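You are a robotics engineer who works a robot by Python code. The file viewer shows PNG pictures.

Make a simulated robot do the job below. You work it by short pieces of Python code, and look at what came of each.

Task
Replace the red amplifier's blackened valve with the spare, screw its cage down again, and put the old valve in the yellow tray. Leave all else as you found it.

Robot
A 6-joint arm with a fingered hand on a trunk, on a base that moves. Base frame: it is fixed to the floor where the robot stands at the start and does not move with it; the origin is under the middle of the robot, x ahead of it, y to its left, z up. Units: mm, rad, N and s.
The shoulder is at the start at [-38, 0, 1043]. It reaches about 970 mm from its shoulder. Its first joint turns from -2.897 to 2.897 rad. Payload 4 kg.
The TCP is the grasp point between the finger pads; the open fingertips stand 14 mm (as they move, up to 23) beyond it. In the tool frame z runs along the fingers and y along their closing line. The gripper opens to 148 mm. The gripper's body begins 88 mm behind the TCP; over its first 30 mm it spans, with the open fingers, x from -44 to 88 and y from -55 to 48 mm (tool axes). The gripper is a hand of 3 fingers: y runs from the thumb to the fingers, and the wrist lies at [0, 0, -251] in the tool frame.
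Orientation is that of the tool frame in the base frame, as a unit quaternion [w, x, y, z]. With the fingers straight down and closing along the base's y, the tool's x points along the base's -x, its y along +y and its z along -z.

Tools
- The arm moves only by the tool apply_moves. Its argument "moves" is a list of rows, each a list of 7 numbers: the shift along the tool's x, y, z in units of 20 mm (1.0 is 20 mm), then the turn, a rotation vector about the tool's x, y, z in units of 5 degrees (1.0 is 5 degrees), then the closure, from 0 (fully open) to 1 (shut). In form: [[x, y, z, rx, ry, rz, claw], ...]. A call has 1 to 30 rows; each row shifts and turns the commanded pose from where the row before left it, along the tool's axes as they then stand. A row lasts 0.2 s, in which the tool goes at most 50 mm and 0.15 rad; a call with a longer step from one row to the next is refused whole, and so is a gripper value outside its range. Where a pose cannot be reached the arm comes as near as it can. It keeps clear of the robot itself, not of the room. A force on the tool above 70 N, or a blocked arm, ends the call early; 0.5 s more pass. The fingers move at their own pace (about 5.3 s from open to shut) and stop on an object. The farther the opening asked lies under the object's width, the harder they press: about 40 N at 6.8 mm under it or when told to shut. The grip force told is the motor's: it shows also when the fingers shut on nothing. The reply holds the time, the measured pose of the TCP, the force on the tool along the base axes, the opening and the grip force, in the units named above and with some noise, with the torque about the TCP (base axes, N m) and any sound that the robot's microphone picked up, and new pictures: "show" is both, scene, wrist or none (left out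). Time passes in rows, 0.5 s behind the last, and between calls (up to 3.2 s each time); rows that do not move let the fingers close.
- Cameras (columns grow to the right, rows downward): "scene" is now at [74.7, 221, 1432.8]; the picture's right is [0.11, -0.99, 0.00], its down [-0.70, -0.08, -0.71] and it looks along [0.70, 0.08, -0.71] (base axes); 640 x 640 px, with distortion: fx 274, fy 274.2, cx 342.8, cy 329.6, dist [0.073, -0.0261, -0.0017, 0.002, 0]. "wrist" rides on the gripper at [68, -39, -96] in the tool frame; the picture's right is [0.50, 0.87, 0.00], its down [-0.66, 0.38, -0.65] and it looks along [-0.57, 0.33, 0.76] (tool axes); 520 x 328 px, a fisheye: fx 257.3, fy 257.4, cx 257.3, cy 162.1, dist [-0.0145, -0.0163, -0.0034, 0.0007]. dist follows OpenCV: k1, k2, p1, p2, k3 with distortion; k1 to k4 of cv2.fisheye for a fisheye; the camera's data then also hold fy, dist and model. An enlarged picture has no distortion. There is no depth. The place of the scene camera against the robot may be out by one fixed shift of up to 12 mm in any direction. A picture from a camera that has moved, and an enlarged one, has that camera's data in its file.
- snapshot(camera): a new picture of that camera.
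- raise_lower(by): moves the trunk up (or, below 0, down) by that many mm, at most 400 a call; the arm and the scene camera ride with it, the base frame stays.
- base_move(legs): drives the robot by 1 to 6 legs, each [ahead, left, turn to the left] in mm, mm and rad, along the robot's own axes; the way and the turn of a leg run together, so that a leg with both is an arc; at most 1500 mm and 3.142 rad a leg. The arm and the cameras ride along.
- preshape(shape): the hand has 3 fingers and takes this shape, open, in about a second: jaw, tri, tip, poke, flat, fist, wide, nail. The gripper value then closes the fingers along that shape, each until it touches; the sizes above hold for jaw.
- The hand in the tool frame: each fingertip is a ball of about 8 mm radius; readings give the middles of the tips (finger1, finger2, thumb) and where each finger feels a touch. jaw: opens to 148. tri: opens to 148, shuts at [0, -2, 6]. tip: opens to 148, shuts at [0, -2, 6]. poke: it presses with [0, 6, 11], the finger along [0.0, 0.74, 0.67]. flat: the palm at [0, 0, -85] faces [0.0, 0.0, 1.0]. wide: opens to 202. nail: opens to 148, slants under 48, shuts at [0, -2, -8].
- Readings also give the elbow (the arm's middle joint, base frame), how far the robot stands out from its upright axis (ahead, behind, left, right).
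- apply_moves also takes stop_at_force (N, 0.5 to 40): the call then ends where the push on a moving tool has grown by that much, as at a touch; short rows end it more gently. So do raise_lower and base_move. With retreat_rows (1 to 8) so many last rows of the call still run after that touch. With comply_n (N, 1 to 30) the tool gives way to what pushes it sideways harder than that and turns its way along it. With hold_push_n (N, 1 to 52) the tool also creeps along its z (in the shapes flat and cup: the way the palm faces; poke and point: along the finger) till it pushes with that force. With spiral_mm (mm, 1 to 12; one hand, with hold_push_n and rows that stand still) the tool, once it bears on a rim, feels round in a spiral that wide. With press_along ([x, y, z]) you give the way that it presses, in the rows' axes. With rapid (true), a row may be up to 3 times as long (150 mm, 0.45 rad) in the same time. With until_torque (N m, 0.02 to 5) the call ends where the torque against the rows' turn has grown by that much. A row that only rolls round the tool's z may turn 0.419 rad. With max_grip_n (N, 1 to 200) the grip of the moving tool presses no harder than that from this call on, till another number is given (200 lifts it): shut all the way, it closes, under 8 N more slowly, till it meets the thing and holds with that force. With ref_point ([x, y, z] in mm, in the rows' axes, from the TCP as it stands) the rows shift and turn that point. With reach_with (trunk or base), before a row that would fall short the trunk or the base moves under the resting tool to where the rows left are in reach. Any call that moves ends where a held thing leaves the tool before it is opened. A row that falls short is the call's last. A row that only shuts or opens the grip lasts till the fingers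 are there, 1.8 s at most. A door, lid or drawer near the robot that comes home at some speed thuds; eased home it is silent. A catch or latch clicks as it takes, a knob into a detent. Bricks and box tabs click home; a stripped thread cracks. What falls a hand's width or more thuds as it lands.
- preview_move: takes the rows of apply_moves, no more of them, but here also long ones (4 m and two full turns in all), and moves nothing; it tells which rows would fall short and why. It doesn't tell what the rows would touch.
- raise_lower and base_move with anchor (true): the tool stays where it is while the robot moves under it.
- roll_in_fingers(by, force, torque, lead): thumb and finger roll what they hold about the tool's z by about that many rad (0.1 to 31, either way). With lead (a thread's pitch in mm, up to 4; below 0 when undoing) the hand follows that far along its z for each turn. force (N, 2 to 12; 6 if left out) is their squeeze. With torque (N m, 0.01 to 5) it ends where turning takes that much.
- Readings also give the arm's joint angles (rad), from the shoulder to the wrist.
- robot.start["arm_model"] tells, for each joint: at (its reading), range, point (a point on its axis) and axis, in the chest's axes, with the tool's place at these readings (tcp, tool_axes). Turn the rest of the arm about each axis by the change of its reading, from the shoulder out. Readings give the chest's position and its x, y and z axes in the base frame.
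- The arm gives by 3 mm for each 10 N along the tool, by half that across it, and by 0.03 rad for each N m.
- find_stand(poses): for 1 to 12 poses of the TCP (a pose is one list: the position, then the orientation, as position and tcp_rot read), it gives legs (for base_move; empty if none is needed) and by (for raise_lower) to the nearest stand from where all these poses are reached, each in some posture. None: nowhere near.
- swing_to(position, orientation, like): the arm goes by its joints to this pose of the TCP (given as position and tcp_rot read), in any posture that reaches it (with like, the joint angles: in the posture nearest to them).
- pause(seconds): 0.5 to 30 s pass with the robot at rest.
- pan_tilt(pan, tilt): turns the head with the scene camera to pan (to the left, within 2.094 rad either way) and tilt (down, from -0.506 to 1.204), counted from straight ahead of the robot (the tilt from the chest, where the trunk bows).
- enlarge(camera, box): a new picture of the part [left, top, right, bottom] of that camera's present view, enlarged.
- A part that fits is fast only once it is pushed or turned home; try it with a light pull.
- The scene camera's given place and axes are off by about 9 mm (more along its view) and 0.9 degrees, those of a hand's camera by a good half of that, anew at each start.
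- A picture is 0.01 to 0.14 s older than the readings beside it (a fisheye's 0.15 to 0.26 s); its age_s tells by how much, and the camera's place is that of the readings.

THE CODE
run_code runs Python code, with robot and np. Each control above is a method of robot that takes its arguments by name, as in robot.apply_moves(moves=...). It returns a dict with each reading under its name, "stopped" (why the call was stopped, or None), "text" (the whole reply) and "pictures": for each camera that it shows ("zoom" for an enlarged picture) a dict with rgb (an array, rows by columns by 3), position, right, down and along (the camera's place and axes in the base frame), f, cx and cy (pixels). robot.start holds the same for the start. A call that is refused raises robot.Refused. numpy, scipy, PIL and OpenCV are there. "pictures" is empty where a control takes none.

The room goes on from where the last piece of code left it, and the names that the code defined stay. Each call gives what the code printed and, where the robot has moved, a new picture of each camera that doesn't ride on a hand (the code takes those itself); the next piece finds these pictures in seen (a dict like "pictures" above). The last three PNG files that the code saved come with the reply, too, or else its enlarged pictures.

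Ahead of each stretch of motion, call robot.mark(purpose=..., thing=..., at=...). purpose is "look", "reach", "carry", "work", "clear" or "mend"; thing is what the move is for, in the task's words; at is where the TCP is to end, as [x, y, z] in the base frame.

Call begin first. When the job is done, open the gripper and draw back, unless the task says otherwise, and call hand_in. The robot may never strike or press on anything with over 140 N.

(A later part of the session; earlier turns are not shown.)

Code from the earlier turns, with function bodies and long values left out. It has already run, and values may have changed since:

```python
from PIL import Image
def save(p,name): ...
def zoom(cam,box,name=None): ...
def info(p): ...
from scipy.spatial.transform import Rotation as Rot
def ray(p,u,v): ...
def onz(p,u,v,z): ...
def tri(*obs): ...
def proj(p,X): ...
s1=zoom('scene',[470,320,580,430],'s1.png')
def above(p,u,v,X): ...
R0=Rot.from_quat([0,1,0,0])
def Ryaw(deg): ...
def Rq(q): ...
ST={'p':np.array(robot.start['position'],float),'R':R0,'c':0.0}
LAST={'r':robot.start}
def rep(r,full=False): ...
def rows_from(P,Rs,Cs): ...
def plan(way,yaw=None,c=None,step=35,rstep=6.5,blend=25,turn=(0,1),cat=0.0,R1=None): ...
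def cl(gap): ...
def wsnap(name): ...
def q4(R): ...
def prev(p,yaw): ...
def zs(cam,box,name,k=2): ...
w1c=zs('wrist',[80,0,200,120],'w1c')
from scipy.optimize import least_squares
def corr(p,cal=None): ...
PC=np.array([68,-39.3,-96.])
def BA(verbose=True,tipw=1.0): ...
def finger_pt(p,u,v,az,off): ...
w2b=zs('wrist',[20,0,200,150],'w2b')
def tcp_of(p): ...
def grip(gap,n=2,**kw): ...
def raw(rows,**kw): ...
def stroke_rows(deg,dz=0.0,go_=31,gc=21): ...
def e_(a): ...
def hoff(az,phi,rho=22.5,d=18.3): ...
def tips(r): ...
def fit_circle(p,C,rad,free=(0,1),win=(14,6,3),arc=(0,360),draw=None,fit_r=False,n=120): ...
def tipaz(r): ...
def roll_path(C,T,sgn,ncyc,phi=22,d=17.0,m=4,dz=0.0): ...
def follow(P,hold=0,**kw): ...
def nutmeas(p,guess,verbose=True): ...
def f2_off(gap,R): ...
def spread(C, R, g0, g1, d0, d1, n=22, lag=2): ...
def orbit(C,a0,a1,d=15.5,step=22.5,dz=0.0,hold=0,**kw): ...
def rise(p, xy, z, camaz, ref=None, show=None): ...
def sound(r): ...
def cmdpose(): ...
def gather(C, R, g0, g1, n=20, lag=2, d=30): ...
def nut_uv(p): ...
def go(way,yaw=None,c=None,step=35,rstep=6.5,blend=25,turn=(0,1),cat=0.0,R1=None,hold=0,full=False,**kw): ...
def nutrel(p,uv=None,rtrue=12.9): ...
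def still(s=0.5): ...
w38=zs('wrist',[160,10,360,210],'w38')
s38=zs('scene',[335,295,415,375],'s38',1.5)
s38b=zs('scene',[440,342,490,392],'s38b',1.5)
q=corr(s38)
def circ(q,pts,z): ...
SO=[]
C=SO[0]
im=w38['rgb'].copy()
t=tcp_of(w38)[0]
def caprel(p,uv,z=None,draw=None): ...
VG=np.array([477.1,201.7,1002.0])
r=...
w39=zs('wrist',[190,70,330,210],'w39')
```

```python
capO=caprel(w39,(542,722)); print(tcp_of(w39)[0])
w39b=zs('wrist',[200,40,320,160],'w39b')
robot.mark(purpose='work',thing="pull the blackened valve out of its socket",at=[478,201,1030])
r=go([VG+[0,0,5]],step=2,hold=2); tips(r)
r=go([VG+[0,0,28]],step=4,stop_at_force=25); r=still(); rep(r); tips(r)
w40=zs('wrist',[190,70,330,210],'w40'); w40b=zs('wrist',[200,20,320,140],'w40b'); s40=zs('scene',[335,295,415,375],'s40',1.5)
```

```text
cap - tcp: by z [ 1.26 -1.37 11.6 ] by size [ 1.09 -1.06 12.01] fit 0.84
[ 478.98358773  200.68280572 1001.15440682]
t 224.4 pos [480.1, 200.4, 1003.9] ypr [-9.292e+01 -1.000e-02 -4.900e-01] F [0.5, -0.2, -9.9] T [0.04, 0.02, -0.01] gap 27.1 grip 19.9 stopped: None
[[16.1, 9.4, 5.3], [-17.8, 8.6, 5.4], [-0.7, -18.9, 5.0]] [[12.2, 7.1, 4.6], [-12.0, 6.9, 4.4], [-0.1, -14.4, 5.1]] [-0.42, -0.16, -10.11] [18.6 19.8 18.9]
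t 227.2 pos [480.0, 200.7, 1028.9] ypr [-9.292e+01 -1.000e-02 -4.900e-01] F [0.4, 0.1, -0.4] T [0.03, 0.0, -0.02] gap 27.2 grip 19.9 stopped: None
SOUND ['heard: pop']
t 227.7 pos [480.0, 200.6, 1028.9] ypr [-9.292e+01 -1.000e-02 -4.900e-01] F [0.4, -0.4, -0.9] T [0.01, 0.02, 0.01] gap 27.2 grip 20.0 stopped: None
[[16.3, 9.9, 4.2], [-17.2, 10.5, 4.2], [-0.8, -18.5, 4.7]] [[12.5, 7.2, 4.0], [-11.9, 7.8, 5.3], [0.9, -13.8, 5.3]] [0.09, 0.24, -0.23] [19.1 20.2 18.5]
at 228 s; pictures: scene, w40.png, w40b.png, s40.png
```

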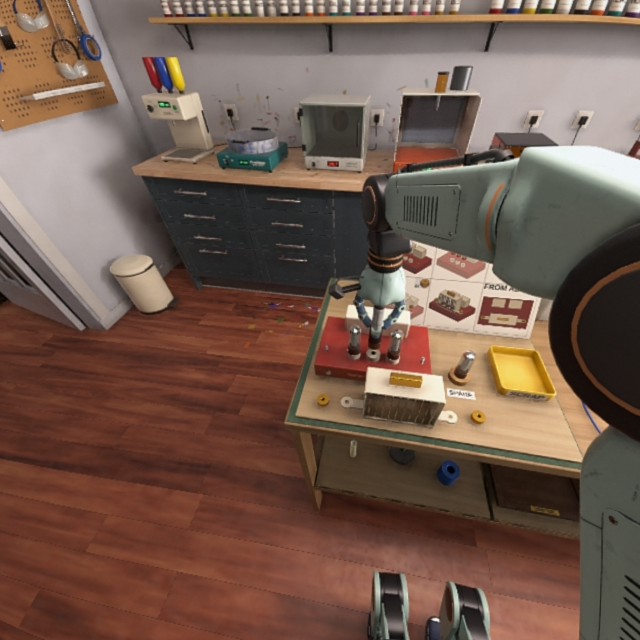

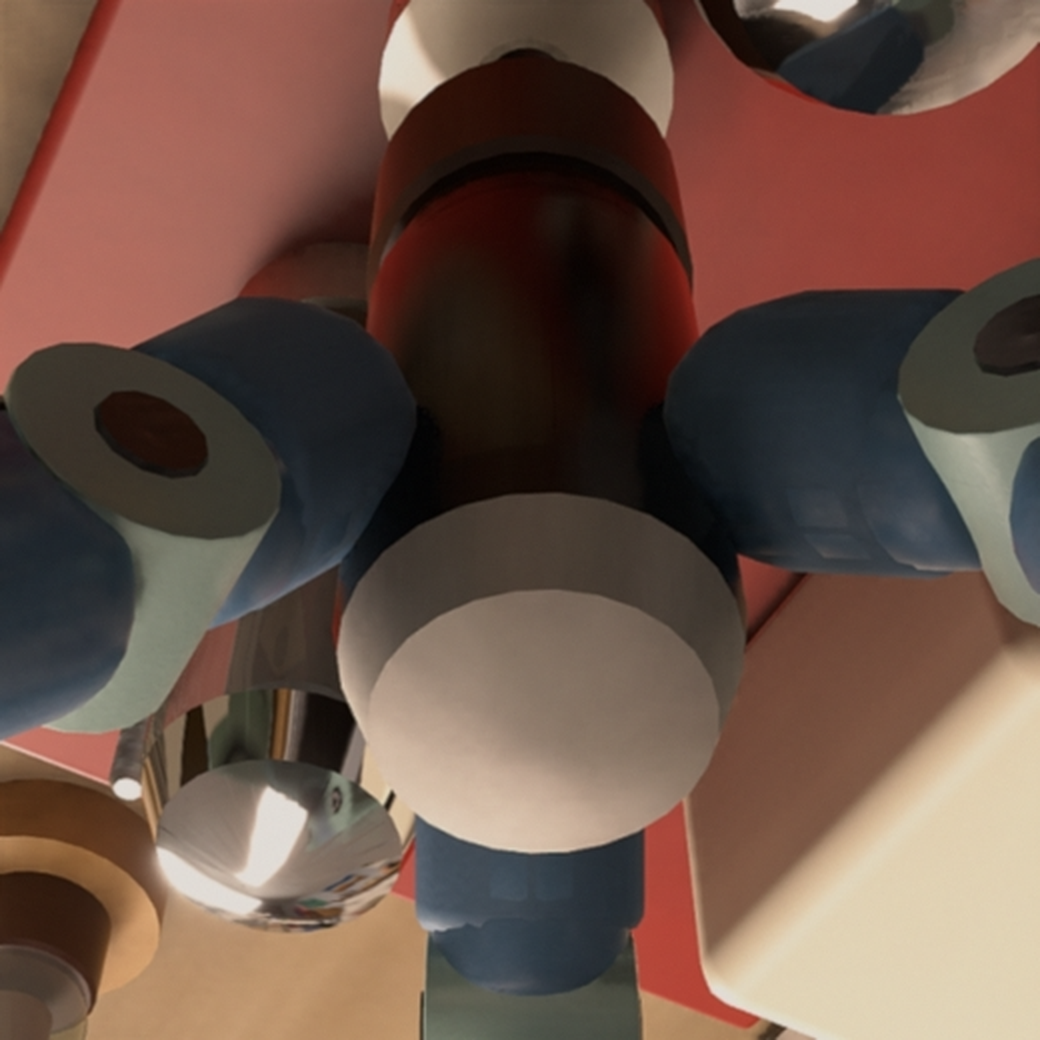

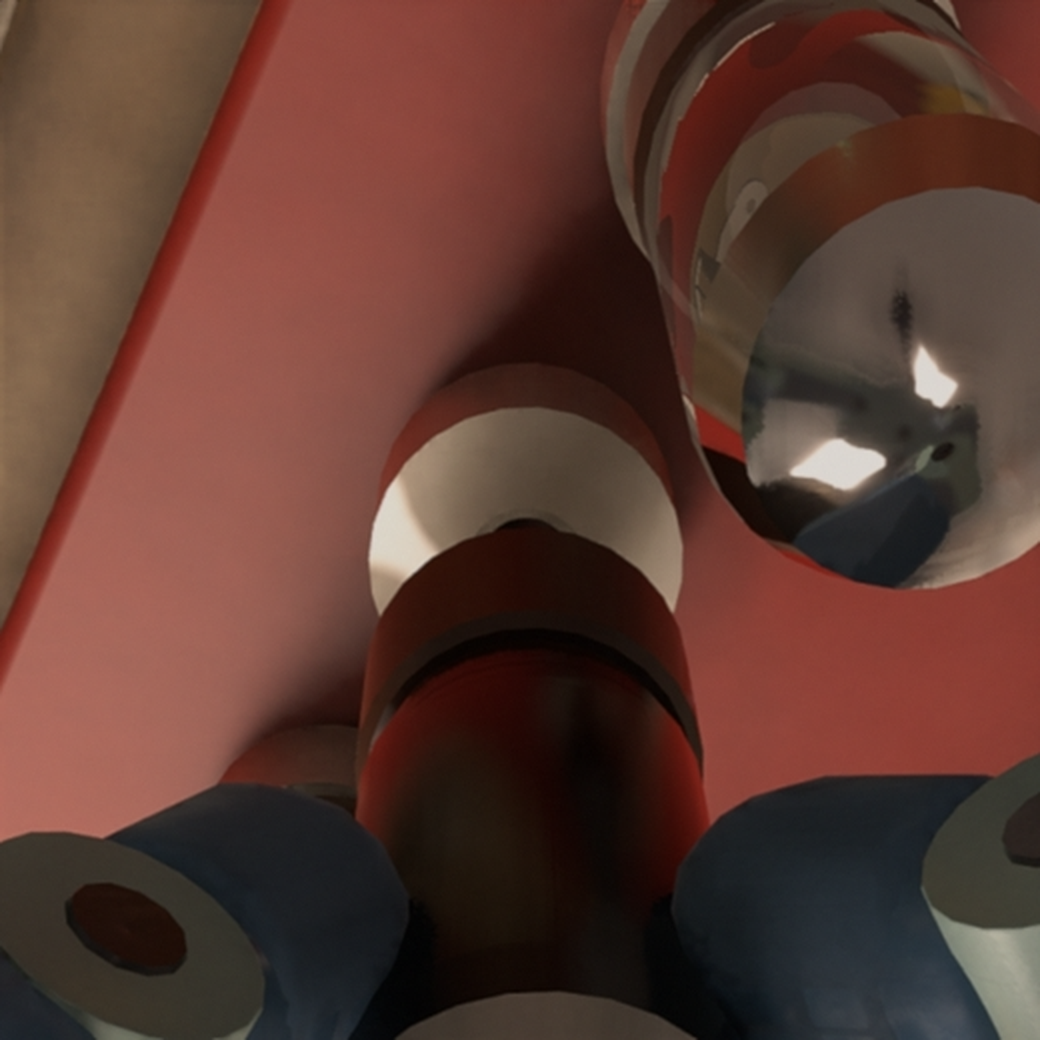

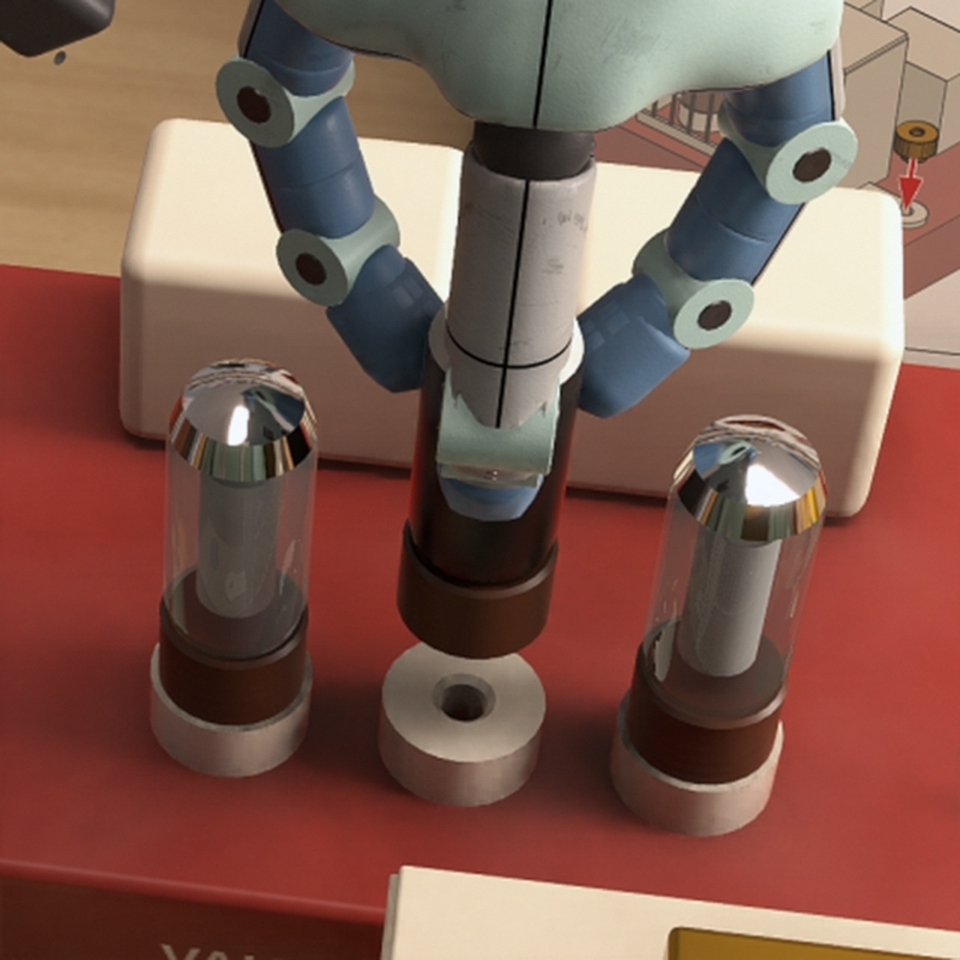

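```python
print('rim corner BL',tri((corr(s1),140,153),(corr(w1c),172,756),(corr(w2b),523,889)))
print('rim corner FL',tri((corr(s1),206,388),(corr(w1c),185,130),(corr(w2b),462,455)))
TR=np.array([onz(corr(s1),u,v,900) for u,v in [(134,149),(397,177),(502,432),(203,395)]]); print(TR.round(1),TR.mean(0))
RV=ST['R']; th=58; az=57
Rlay=Rot.from_rotvec(np.radians(th)*e_(az-90))*RV; print(Rlay.apply([0,0,1]))
Tc=TR.mean(0); zt=Rlay.apply([0,0,1])
LAY=np.r_[Tc[:2]-27*e_(az)[:2],873+64*np.cos(np.radians(th))+14.8*np.sin(np.radians(th))]; print(LAY)
for nm,pts in [('tip',[(27,6)]),('k2',[(39,-15)]),('k1',[(57,-44)]),('base',[(42,-86)])]:
    for a in (30,150,270): print(nm,a,(LAY+Rlay.apply([pts[0][0]*np.cos(np.radians(a)),pts[0][0]*np.sin(np.radians(a)),pts[0][1]])).round(0))
print('cam',(LAY+Rlay.apply(PC)).round())
way=[VG+[0,0,112],[490,60,1112],LAY+[0,0,110],LAY+[0,0,12]]
P,Rs,Cs=plan(way,R1=Rlay,step=36,blend=35,turn=(0.4,0.88)); print(len(P)); print(robot.preview_move(moves=rows_from(P,Rs,Cs))['text'])
for p_,R_ in zip(P,Rs): print(p_.round(),(p_+R_.apply([0,0,77])).round())
```

```text
rim corner BL (array([560.2, -93.6, 907.4]), [0.1, 0.9, 0.9])
rim corner FL (array([441.7, -89.8, 906.7]), [0.8, 0.6, 0.3])
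[[ 569.2  -95.9  900. ]
 [ 565.9 -205.2  900. ]
 [ 439.  -199.1  900. ]
 [ 442.8  -90.8  900. ]] [ 504.23741188 -147.75786269  900.        ]
[ 0.4618801   0.71123298 -0.52991926]
[ 489.53215794 -170.40196803  919.46594473]
tip 30 [ 500. -154.  939.]
tip 150 [ 508. -185.  905.]
tip 270 [ 469. -159.  905.]
k2 30 [ 494. -164.  960.]
k2 150 [ 505. -208.  911.]
k2 270 [ 449. -171.  911.]
k1 30 [ 486. -176.  991.]
k1 150 [ 502. -241.  919.]
k1 270 [ 420. -187.  919.]
base 30 [ 462. -213. 1001.]
base 150 [ 474. -261.  947.]
base 270 [ 413. -221.  947.]
cam [ 399. -184. 1004.]
21
every row is in reach
fingertips at the last pose, as now bent (base frame): [[498.0, -160.0, 943.0], [504.0, -181.0, 919.0], [477.0, -163.0, 919.0]]
[ 477.  202. 1041.] [477. 202. 964.]
[ 477.  202. 1064.] [477. 202. 987.]
[ 477.  200. 1092.] [ 477.  200. 1015.]
[ 479.  182. 1112.] [ 479.  182. 1035.]
[ 481.  154. 1113.] [ 481.  154. 1036.]
[ 484.  126. 1113.] [ 484.  126. 1036.]
[ 487.   98. 1113.] [ 487.   98. 1036.]
[ 489.   70. 1111.] [ 489.   70. 1034.]
[ 490.   42. 1105.] [ 492.   46. 1028.]
[ 490.   16. 1096.] [ 496.   26. 1020.]
[ 490.  -11. 1087.] [ 501.    6. 1012.]
[ 490.  -37. 1077.] [ 505.  -14. 1005.]
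[ 490.  -64. 1068.] [509. -34. 999.]
[ 490.  -90. 1058.] [513. -54. 994.]
[ 490. -117. 1049.] [517. -75. 990.]
[ 490. -143. 1039.] [520. -97. 986.]
[ 490. -164. 1020.] [ 523. -113.  974.]
[ 490. -170.  993.] [ 525. -116.  953.]
[ 490. -170.  965.] [ 525. -116.  924.]
[ 490. -170.  943.] [ 525. -116.  902.]
[ 490. -170.  931.] [ 525. -116.  891.]
at 228 s; pictures: scene
```

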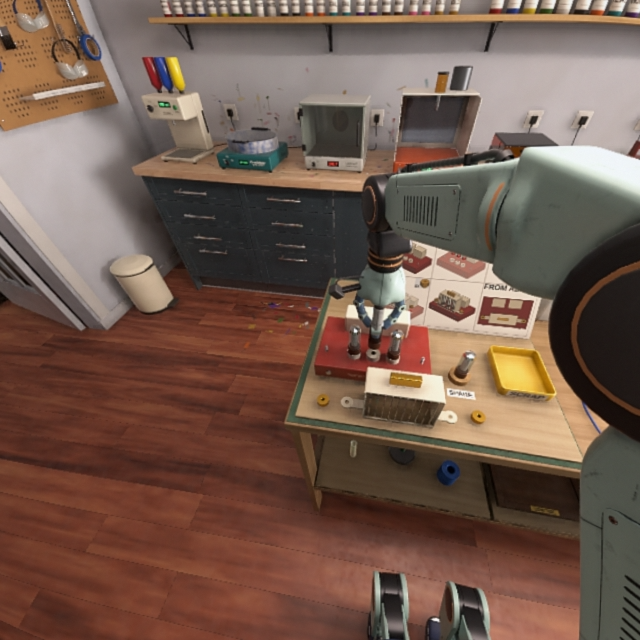

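```python
Tc=np.array([onz(corr(s1),u,v,906) for u,v in [(134,149),(397,177),(502,432),(203,395)]]).mean(0); print(Tc)
th=50; Rlay=Rot.from_rotvec(np.radians(th)*e_(az-90))*RV
LAY=np.r_[Tc[:2]-19*e_(az)[:2],873+64*np.cos(np.radians(th))+14.8*np.sin(np.radians(th))]; print(LAY)
robot.mark(purpose='carry',thing="old valve, to the yellow tray",at=LAY.round().tolist())
r=go([VG+[0,0,116],[490,60,1116],LAY+[0,0,110],LAY+[0,0,10]],R1=Rlay,step=36,blend=30,turn=(0.4,0.88)); r=still(); rep(r); tips(r)
p=wsnap('v41'); s41=zs('scene',[470,315,580,425],'s41',1.5); s41b=zs('scene',[335,295,415,375],'s41b',1.5)
```

```text
[ 499.33174014 -143.58169158  906.        ]
[ 488.98359848 -159.51643237  925.47586478]
t 232.0 pos [489.6, -161.1, 933.7] ypr [-81.34  41.82  30.69] F [0.2, 0.4, 0.2] T [-0.02, -0.01, 0.01] gap 27.3 grip 19.5 stopped: None
t 232.5 pos [489.7, -161.2, 934.0] ypr [-81.23  41.91  30.68] F [-0.4, 0.2, -1.2] T [-0.01, -0.01, -0.02] gap 27.3 grip 20.0 stopped: None
[[16.4, 9.4, 4.0], [-17.1, 8.4, 4.3], [-0.8, -18.5, 4.7]] [[12.0, 7.2, 4.6], [-12.1, 7.8, 3.7], [-1.1, -13.9, 4.5]] [0.08, 0.2, -0.35] [18.9 19.1 18.5]
at 232 s; pictures: scene, v41.png, s41.png, s41b.png
```

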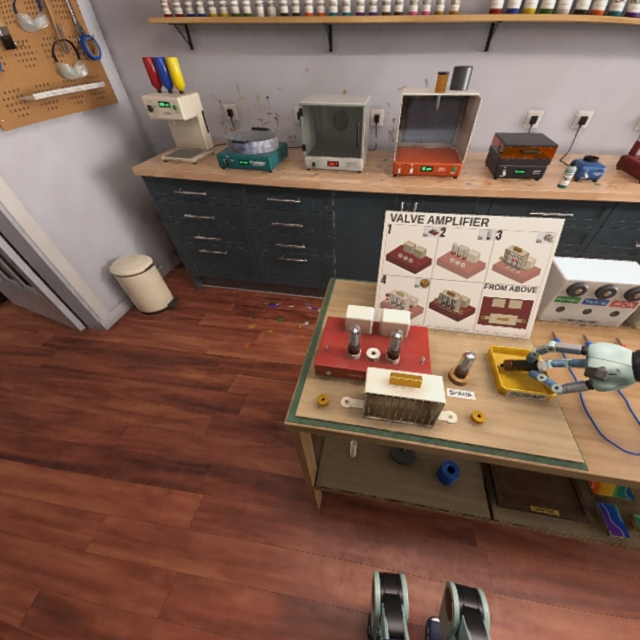

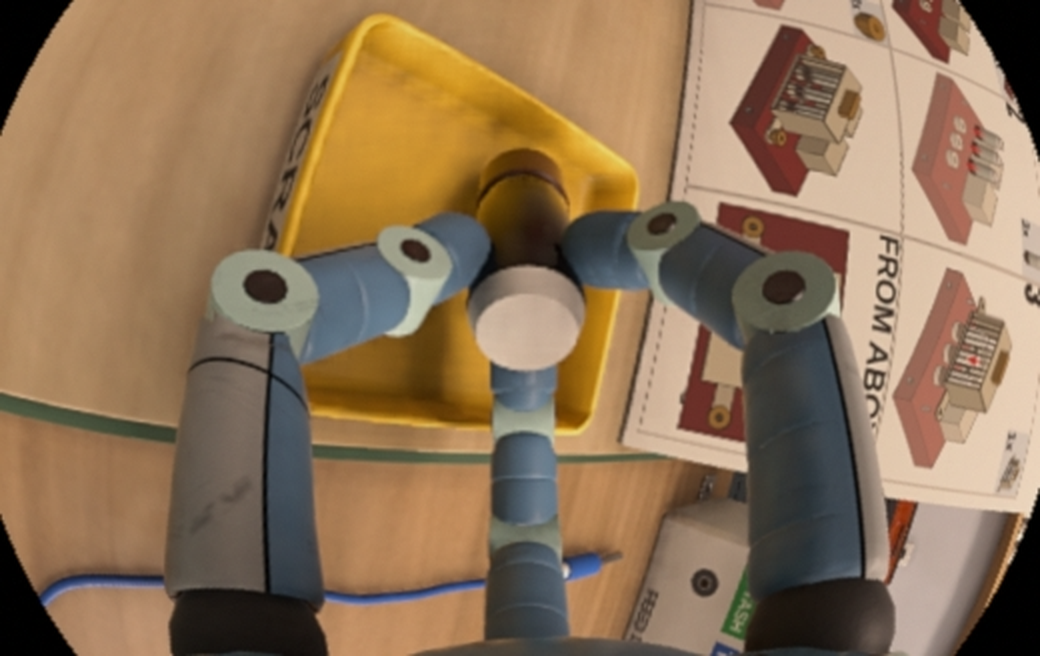

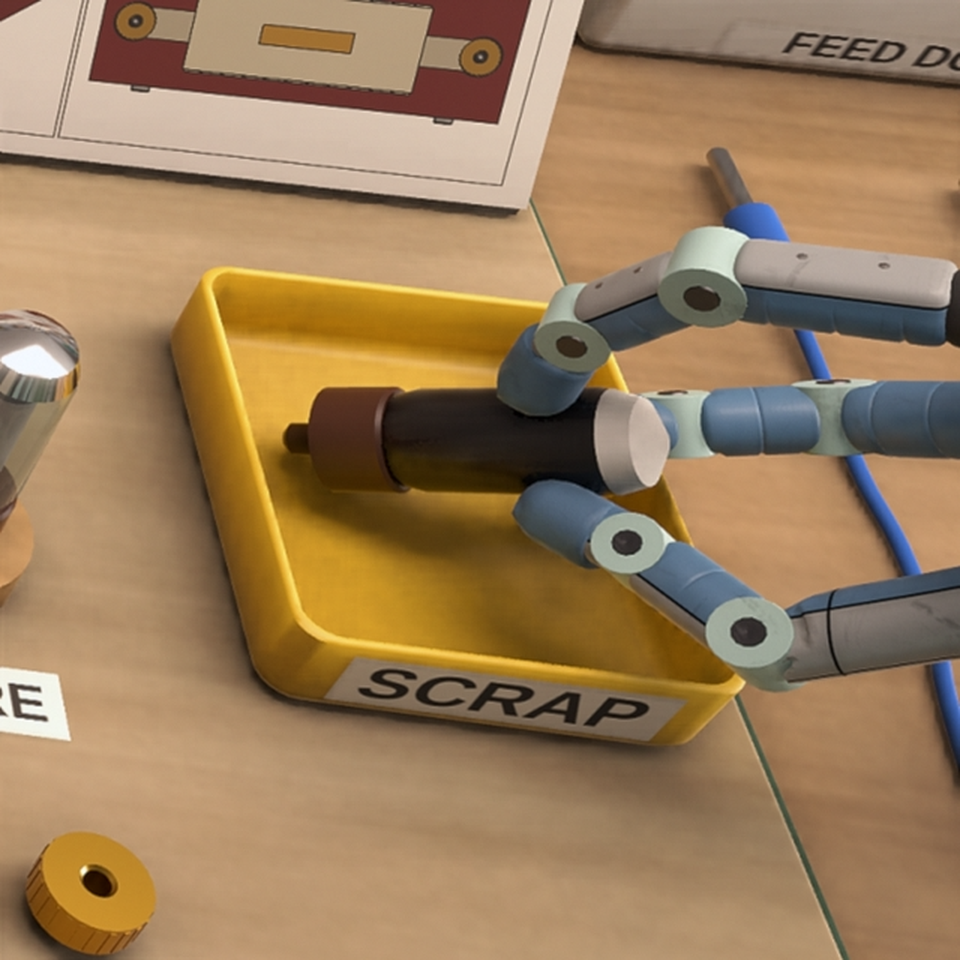

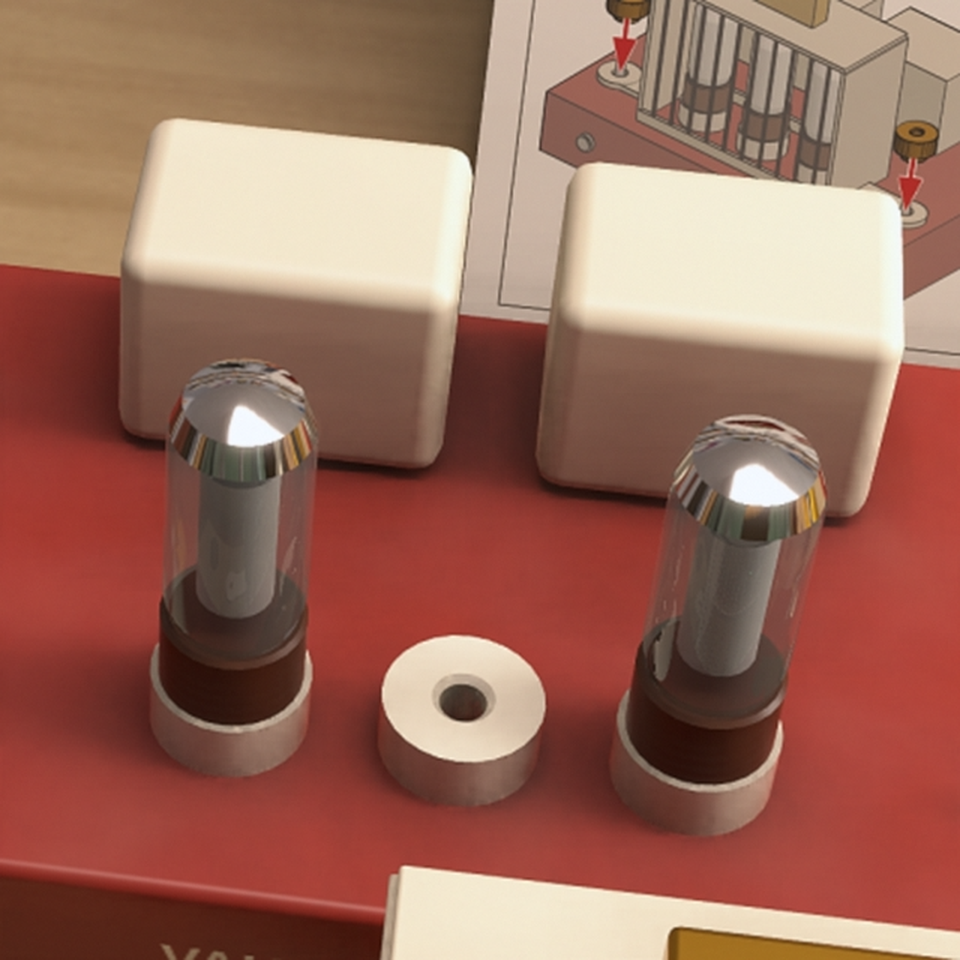

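```python
r=go([LAY+[0,0,-3]],step=1.6,stop_at_force=2.2); tips(r)
robot.mark(purpose='clear',thing="old valve",at=(LAY+[0,0,80]).round().tolist())
r=raw([[0,0,0,0,0,0,cl(g)] for g in (30,34,38,42,46,46,46)]); rep(r); sound(r); r=still(1.0); tips(r); sound(r)
s42=zs('scene',[470,315,580,425],'s42',1.5)
q=corr(s38b); im=s38b['rgb'].copy()
Cs_,rr,ok=fit_circle(s38b,onz(q,368,672,871),26,win=(14,6,3),arc=(80,230),fit_r=True,draw=im); print(Cs_,rr,ok)
print(tri((q,586,241),(corr(w1c),510,691),(corr(w2b),699,831)), above(q,586,241,Cs_))
```

```text
t 234.8 pos [488.9, -160.3, 925.1] ypr [-80.97  41.93  30.86] F [0.2, 0.4, 1.7] T [0.03, -0.05, 0.03] gap 27.4 grip 19.5 stopped: stopped in row 9: the force on the tool changed by as much as was asked; the commanded pose now lies on the row's line, as far along as the tool got
now at [ 487.9 -160.   925.3] read [ 487.9 -160.   925.3]
[[15.7, 9.8, 3.6], [-17.1, 8.4, 4.3], [-0.8, -18.5, 4.7]] [[12.2, 6.9, 4.0], [-11.6, 8.1, 4.3], [-1.7, -13.6, 4.5]] None [18.5 19.1 18.5]
t 237.1 pos [489.0, -160.3, 924.8] ypr [-81.14  41.78  30.76] F [0.1, 0.1, 0.5] T [-0.04, -0.01, -0.02] gap 44.6 grip 0.0 stopped: None
[[26.9, 15.2, 5.4], [-25.5, 14.6, 6.1], [-0.2, -30.7, 6.2]] None [0.21, 0.04, 0.03] [30.9 29.4 30.7]
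[479.19641022 -10.07223331 871.        ] 23.902993079915916 1.0
(array([476.9,  -9. , 965.4]), [0.6, 0.7, 0.7]) [479.33570747  -9.82849862 962.45104387]
at 238 s; pictures: scene, s42.png
```

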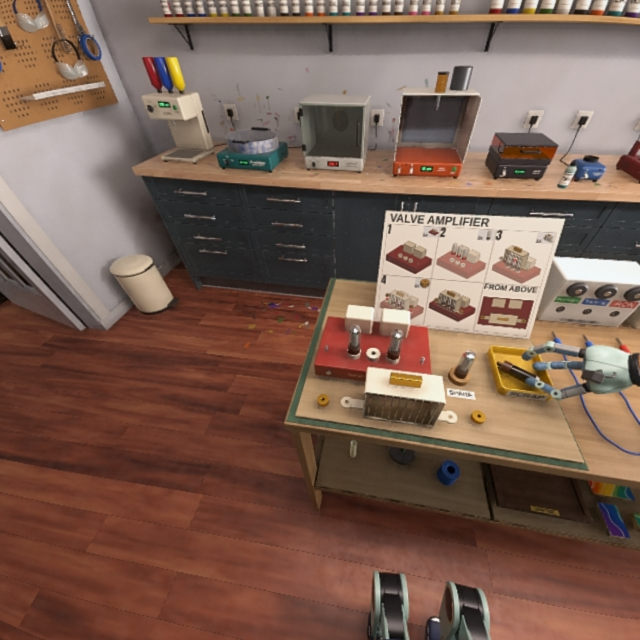

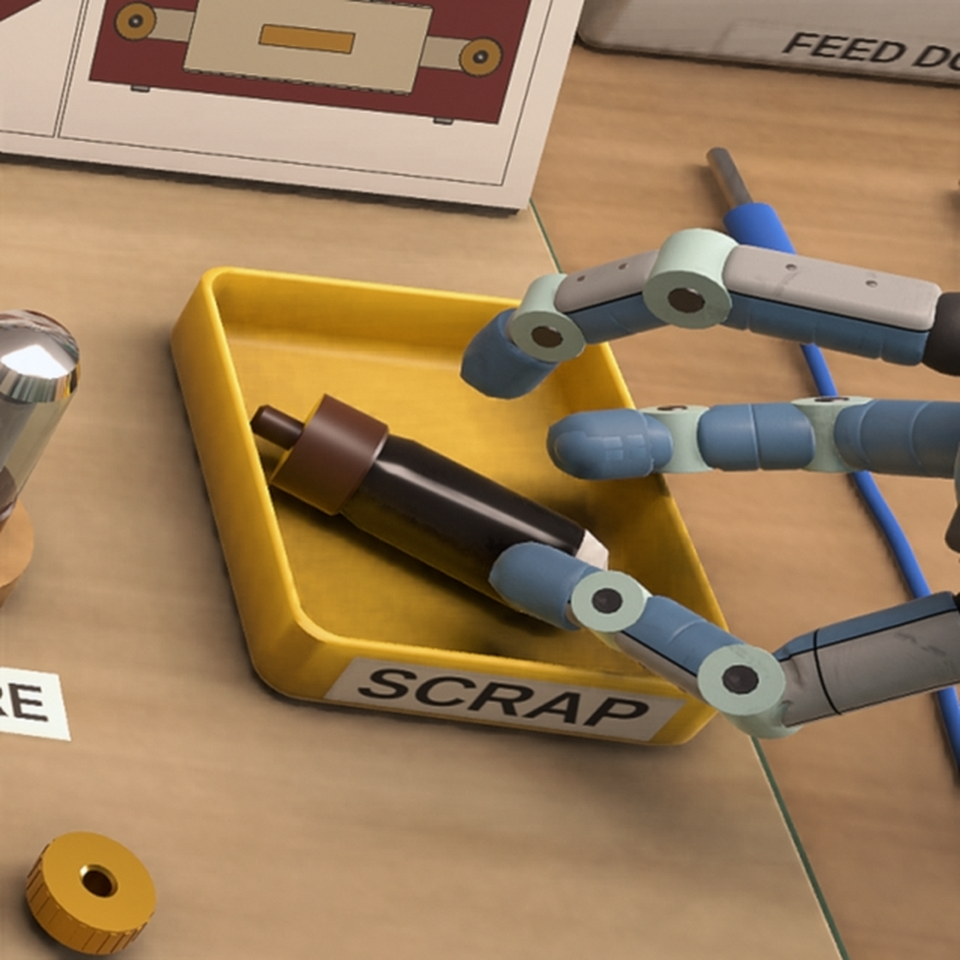

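```python
robot.mark(purpose='reach',thing="spare valve",at=[478,-10,951])
r=go([ST['p']+[0,0,75],[477.5,-10,1015],[477.5,-10,995]],R1=RV,c=cl(42),step=36,blend=35,turn=(0.12,0.8),cat=0.5); r=still(); rep(r); tips(r); print(cmdpose()-ST['p'])
w43=zs('wrist',[180,30,340,190],'w43'); print(tcp_of(w43)[0])
uv=proj(corr(w43),[478.5,-9.5,963])[0]; d1,d2=caprel(w43,uv,963,'w43.png')
```

```text
t 241.2 pos [480.6, -8.9, 994.7] ypr [-93.4    0.4   -0.25] F [0.2, 0.1, -0.5] T [-0.01, -0.03, -0.02] gap 41.7 grip 0.2 stopped: None
t 241.7 pos [480.7, -9.3, 994.9] ypr [-9.34e+01  4.00e-01 -9.00e-02] F [0.0, 0.5, -0.2] T [-0.06, -0.01, 0.04] gap 41.7 grip 0.0 stopped: None
[[24.4, 14.4, 5.9], [-24.7, 14.4, 6.5], [-0.2, -29.5, 6.0]] None [0.48, 0.53, -0.27] [28.3 28.6 29.5]
[3.07506955 0.15422653 0.13333333]
[478.83026044  -8.04007588 995.69286473]
cap - tcp: by z [  0.44  -0.52 -32.69] by size [  0.76  -1.09 -33.85] fit 0.75
at 242 s; pictures: scene, w43.png
```

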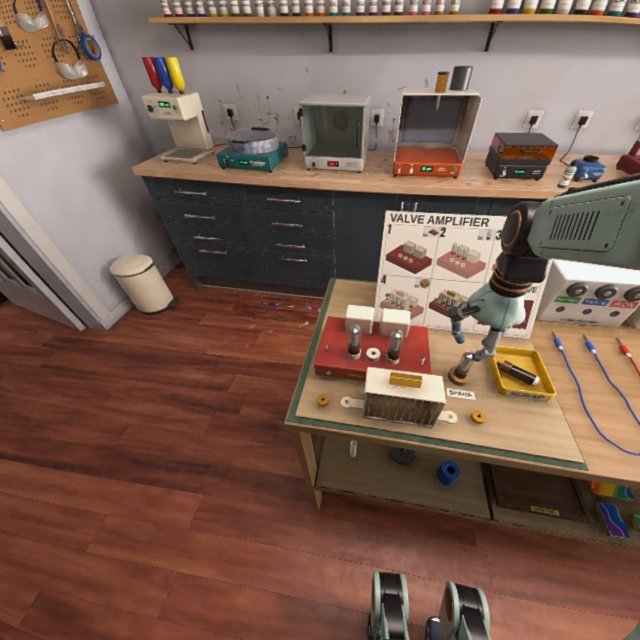

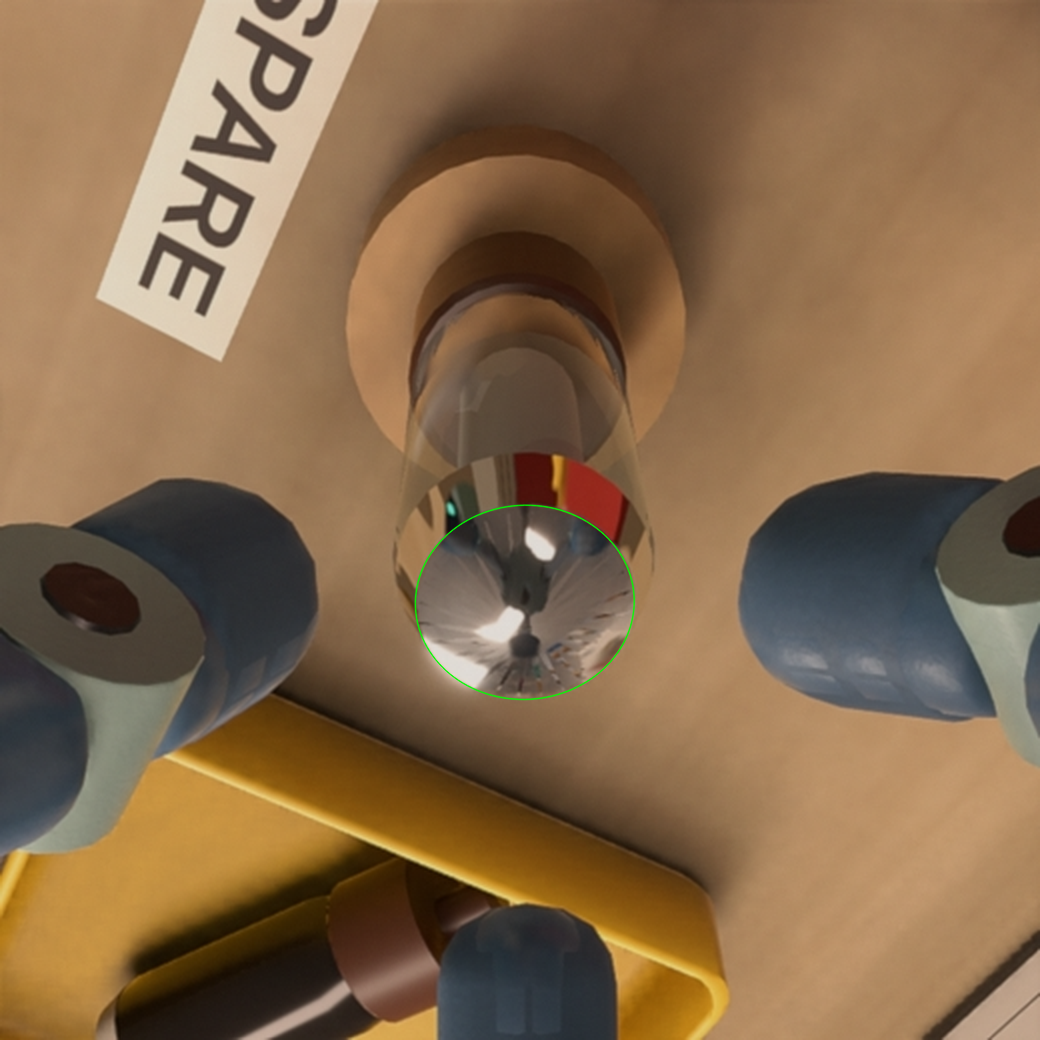

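```python
def sync_R(Rnom,ref=(0.0,0.0,0.0)):
    # take the read orientation as the commanded one, less its usual reading offset
    ST['R']=Rq(LAST['r']['tcp_rot'])*Rot.from_rotvec(ref,degrees=True).inv()
Rref=Rot.from_euler('ZYX',[-92.92,0,-0.4],degrees=True)*R0; refv=(RV.inv()*Rref).as_rotvec(degrees=True)
sync_R(RV,refv)
SG=ST['p']+[1.0,-1.5,-44.8]
r=go([SG],R1=RV,c=cl(38),step=18,stop_at_force=5); r=still(); rep(r); tips(r)
w44=zs('wrist',[190,70,330,210],'w44'); d1,d2=caprel(w44,(535,715),None,'w44.png')
```

```text
t 244.0 pos [480.9, -10.7, 951.4] ypr [-9.243e+01  7.000e-02 -4.100e-01] F [0.2, -0.8, -0.1] T [0.01, 0.03, -0.02] gap 37.5 grip 0.0 stopped: None
t 244.5 pos [480.9, -10.6, 951.2] ypr [-9.243e+01  7.000e-02 -4.100e-01] F [-0.1, 0.6, -0.9] T [-0.01, -0.02, 0.0] gap 37.5 grip 0.1 stopped: None
[[23.4, 12.5, 5.1], [-24.3, 13.4, 6.3], [0.3, -27.4, 5.5]] None [0.3, -0.09, 0.21] [26.5 27.7 27.4]
cap - tcp: by z [ 0.27  0.79 11.6 ] by size [ 0.56  0.29 10.91] fit 0.43
at 244 s; pictures: scene, w44.png
```

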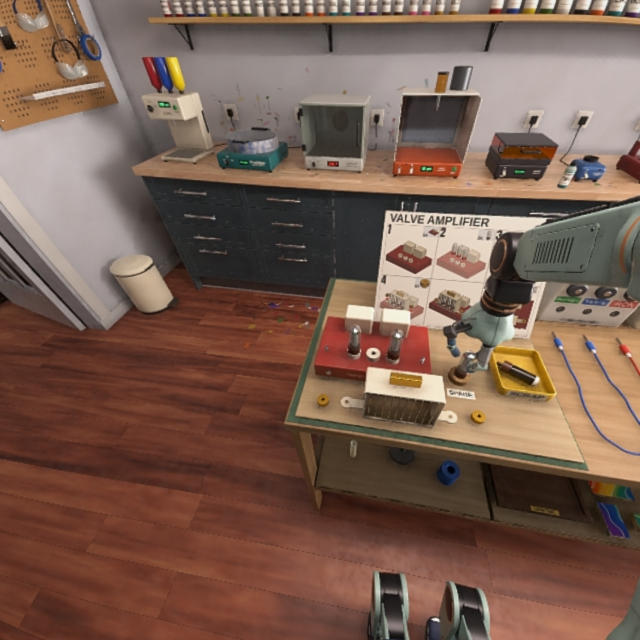

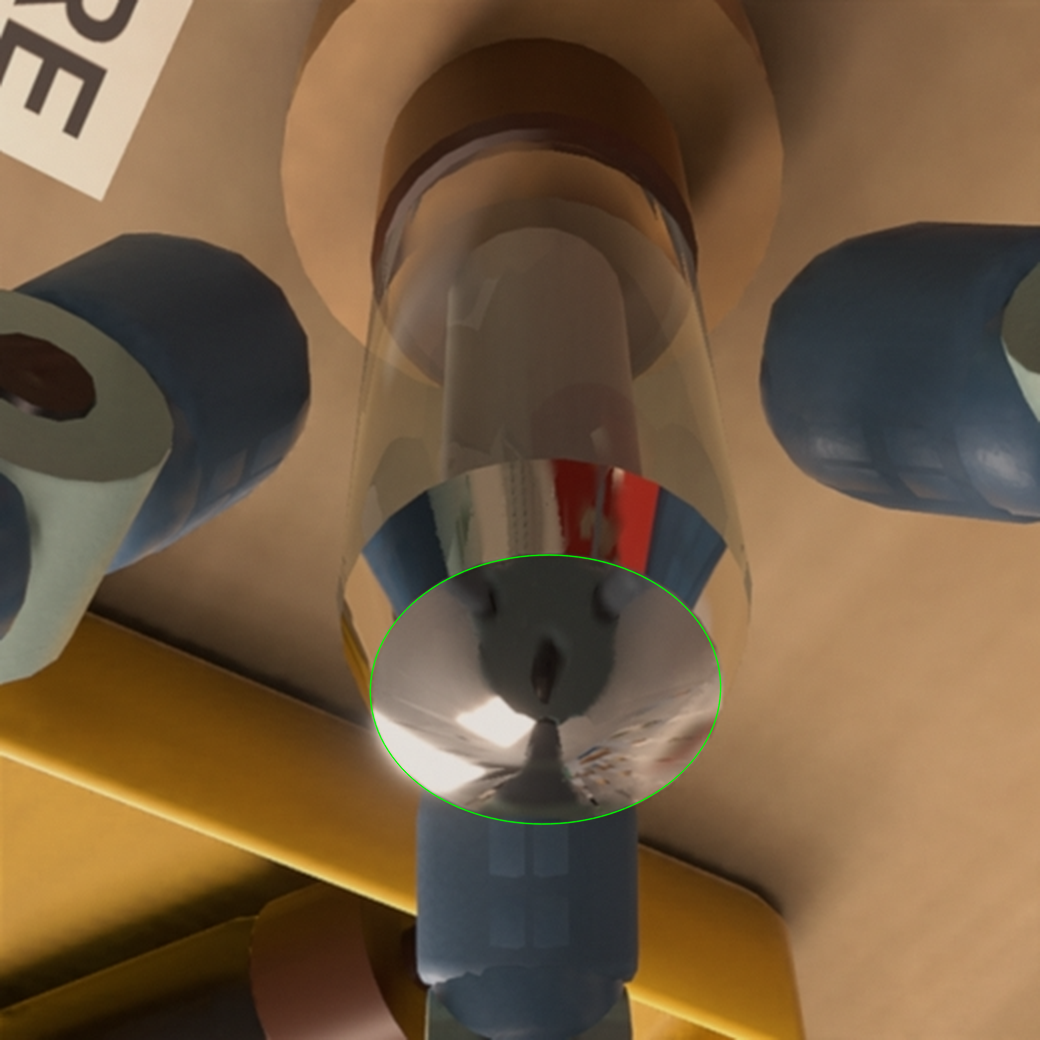

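```python
SG=ST['p']+[0.5,0.3,-0.6]
r=go([SG],None,cl(20),hold=5,max_grip_n=20); r=still(); rep(r); tips(r)
w45=zs('wrist',[190,70,330,210],'w45')
robot.mark(purpose='carry',thing="spare valve, to the empty socket",at=[478,201,1002])
r=go([SG+[0,0,24]],step=6,stop_at_force=8); r=still(); rep(r); tips(r)
w46=zs('wrist',[190,70,330,210],'w46'); s46=zs('scene',[430,320,505,395],'s46',1.5)
```

```text
t 246.4 pos [482.6, -12.1, 949.3] ypr [-9.243e+01  7.000e-02 -4.100e-01] F [0.1, -0.2, -0.5] T [0.01, 0.0, -0.02] gap 24.9 grip 17.8 stopped: None
t 246.9 pos [482.6, -12.1, 949.3] ypr [-9.243e+01  7.000e-02 -4.100e-01] F [1.0, 0.5, 0.8] T [0.06, 0.0, 0.01] gap 24.9 grip 17.9 stopped: None
[[17.7, 10.0, 5.4], [-15.4, 9.2, 5.7], [0.0, -17.6, 5.3]] [[14.1, 7.4, 4.2], [-10.6, 7.3, 5.2], [1.1, -14.3, 5.0]] [-0.33, 0.28, -0.25] [20.3 17.9 17.6]
t 248.7 pos [480.8, -10.7, 974.3] ypr [-9.243e+01  7.000e-02 -4.100e-01] F [-0.1, 0.4, -0.3] T [0.0, -0.02, 0.02] gap 24.9 grip 17.7 stopped: None
t 249.2 pos [480.8, -10.7, 974.4] ypr [-9.243e+01  7.000e-02 -4.100e-01] F [0.4, -0.4, -0.1] T [-0.03, 0.04, -0.04] gap 25.0 grip 18.7 stopped: None
[[17.7, 10.0, 5.4], [-15.4, 9.2, 5.7], [0.0, -17.6, 5.3]] [[13.8, 7.4, 5.1], [-10.7, 6.9, 4.7], [1.2, -14.6, 5.7]] [-0.02, -0.09, -0.23] [20.3 17.9 17.6]
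at 249 s; pictures: scene, w45.png, w46.png, s46.png
```

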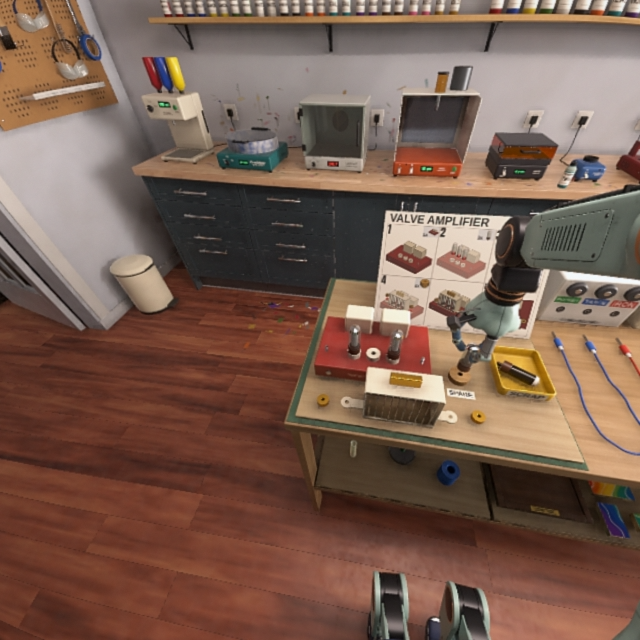

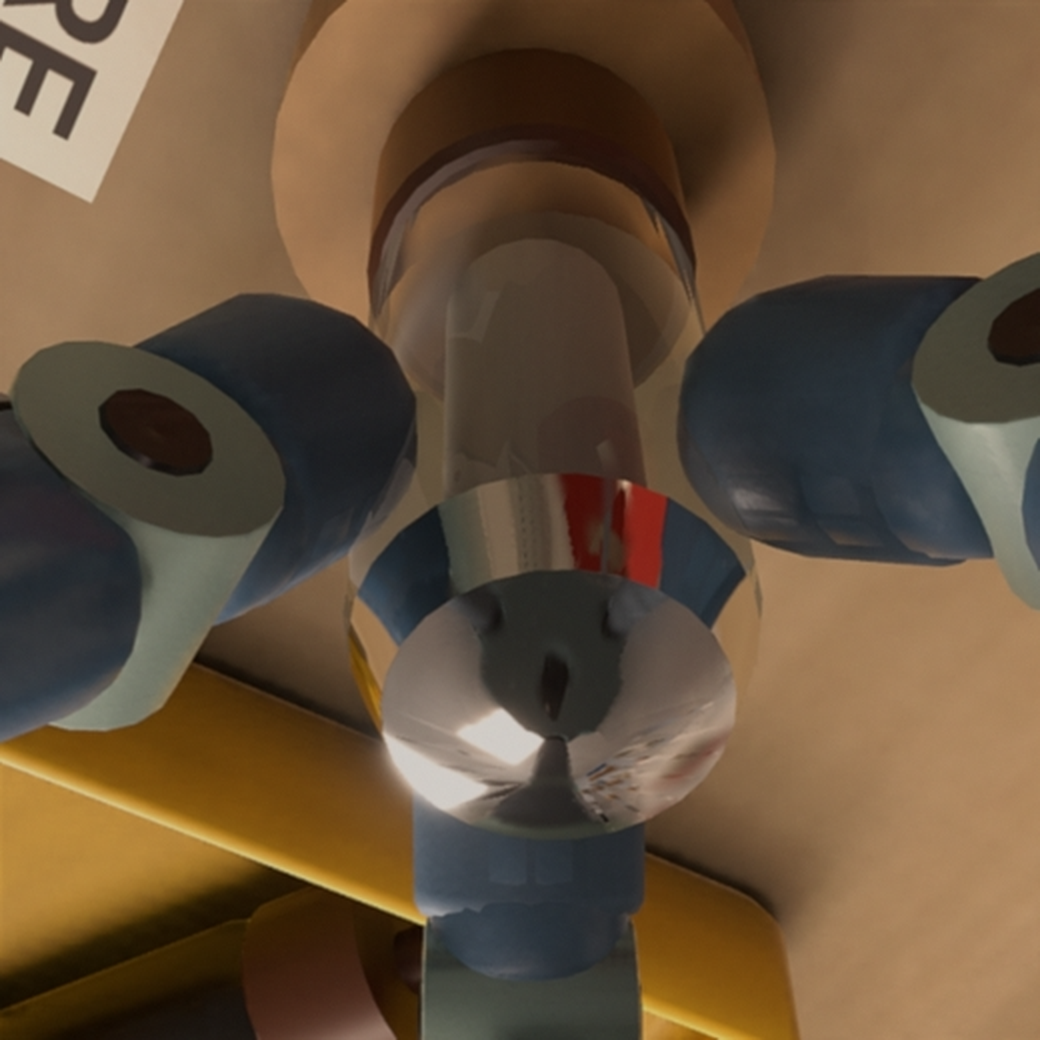

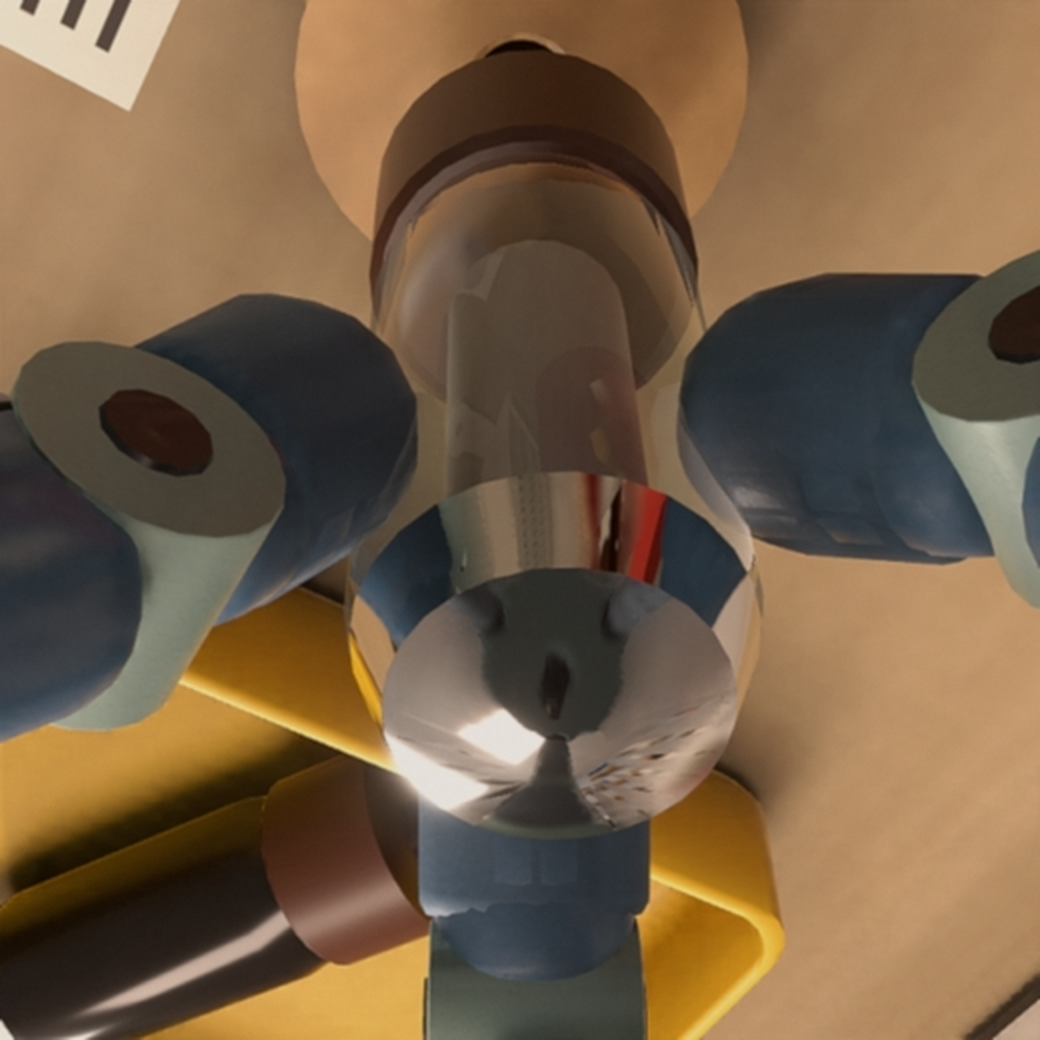

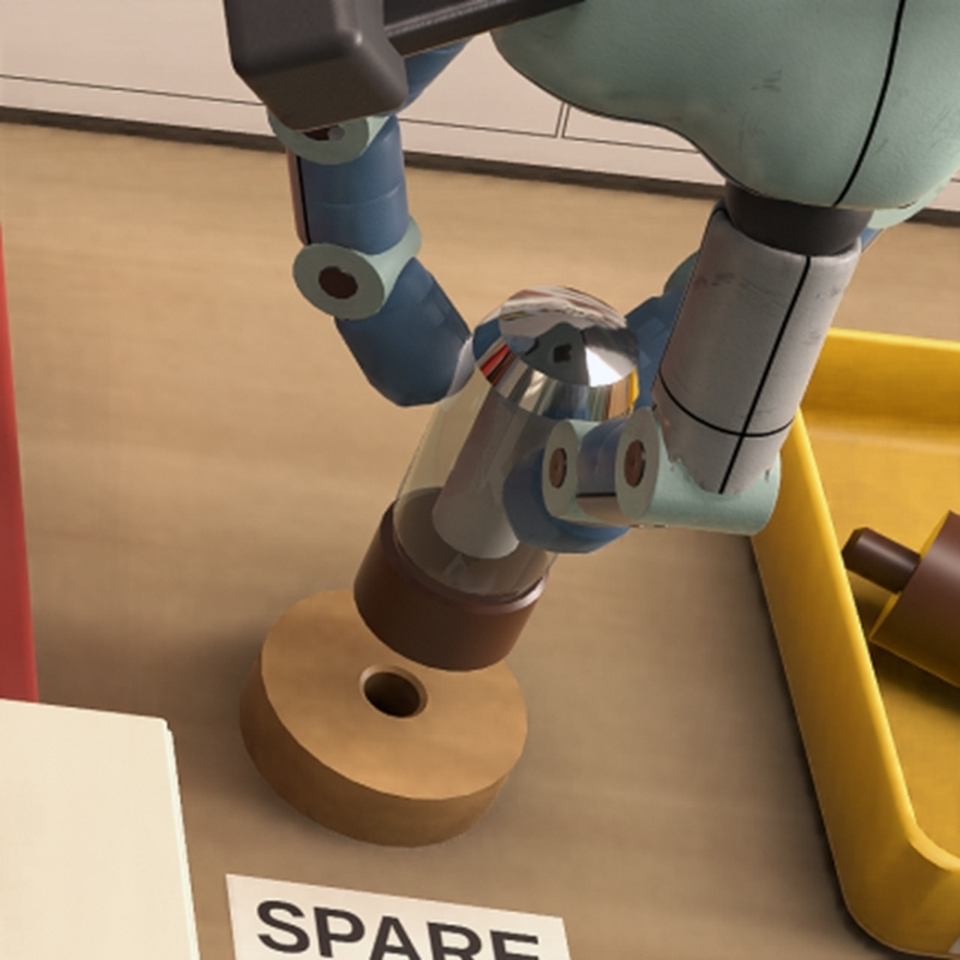

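```python
r=go([[479,-5,1030],[478,95,1118],[477,201.5,1118],[477,201.5,1031]],step=34,blend=28); r=still(); rep(r); tips(r); print(cmdpose()-ST['p'])
w47=zs('wrist',[190,70,330,210],'w47'); w47b=zs('wrist',[200,20,320,140],'w47b'); s47=zs('scene',[335,295,415,375],'s47',1.5)
```

```text
t 252.1 pos [480.0, 200.5, 1030.6] ypr [-92.67  -0.26  -0.56] F [0.4, -0.4, -0.5] T [0.02, 0.01, -0.03] gap 25.4 grip 20.0 stopped: None
t 252.6 pos [480.1, 201.2, 1031.0] ypr [-92.67  -0.26  -0.56] F [0.9, 0.1, -0.6] T [-0.01, -0.03, 0.0] gap 25.4 grip 19.2 stopped: None
[[17.7, 10.0, 5.4], [-15.4, 9.2, 5.7], [0.0, -17.6, 5.3]] [[13.8, 7.3, 5.2], [-10.1, 8.3, 5.0], [1.2, -12.9, 5.0]] [0.02, 0.29, -0.11] [20.3 17.9 17.6]
[1.76060668 0.4289632  0.46666667]
at 253 s; pictures: scene, w47.png, w47b.png, s47.png
```

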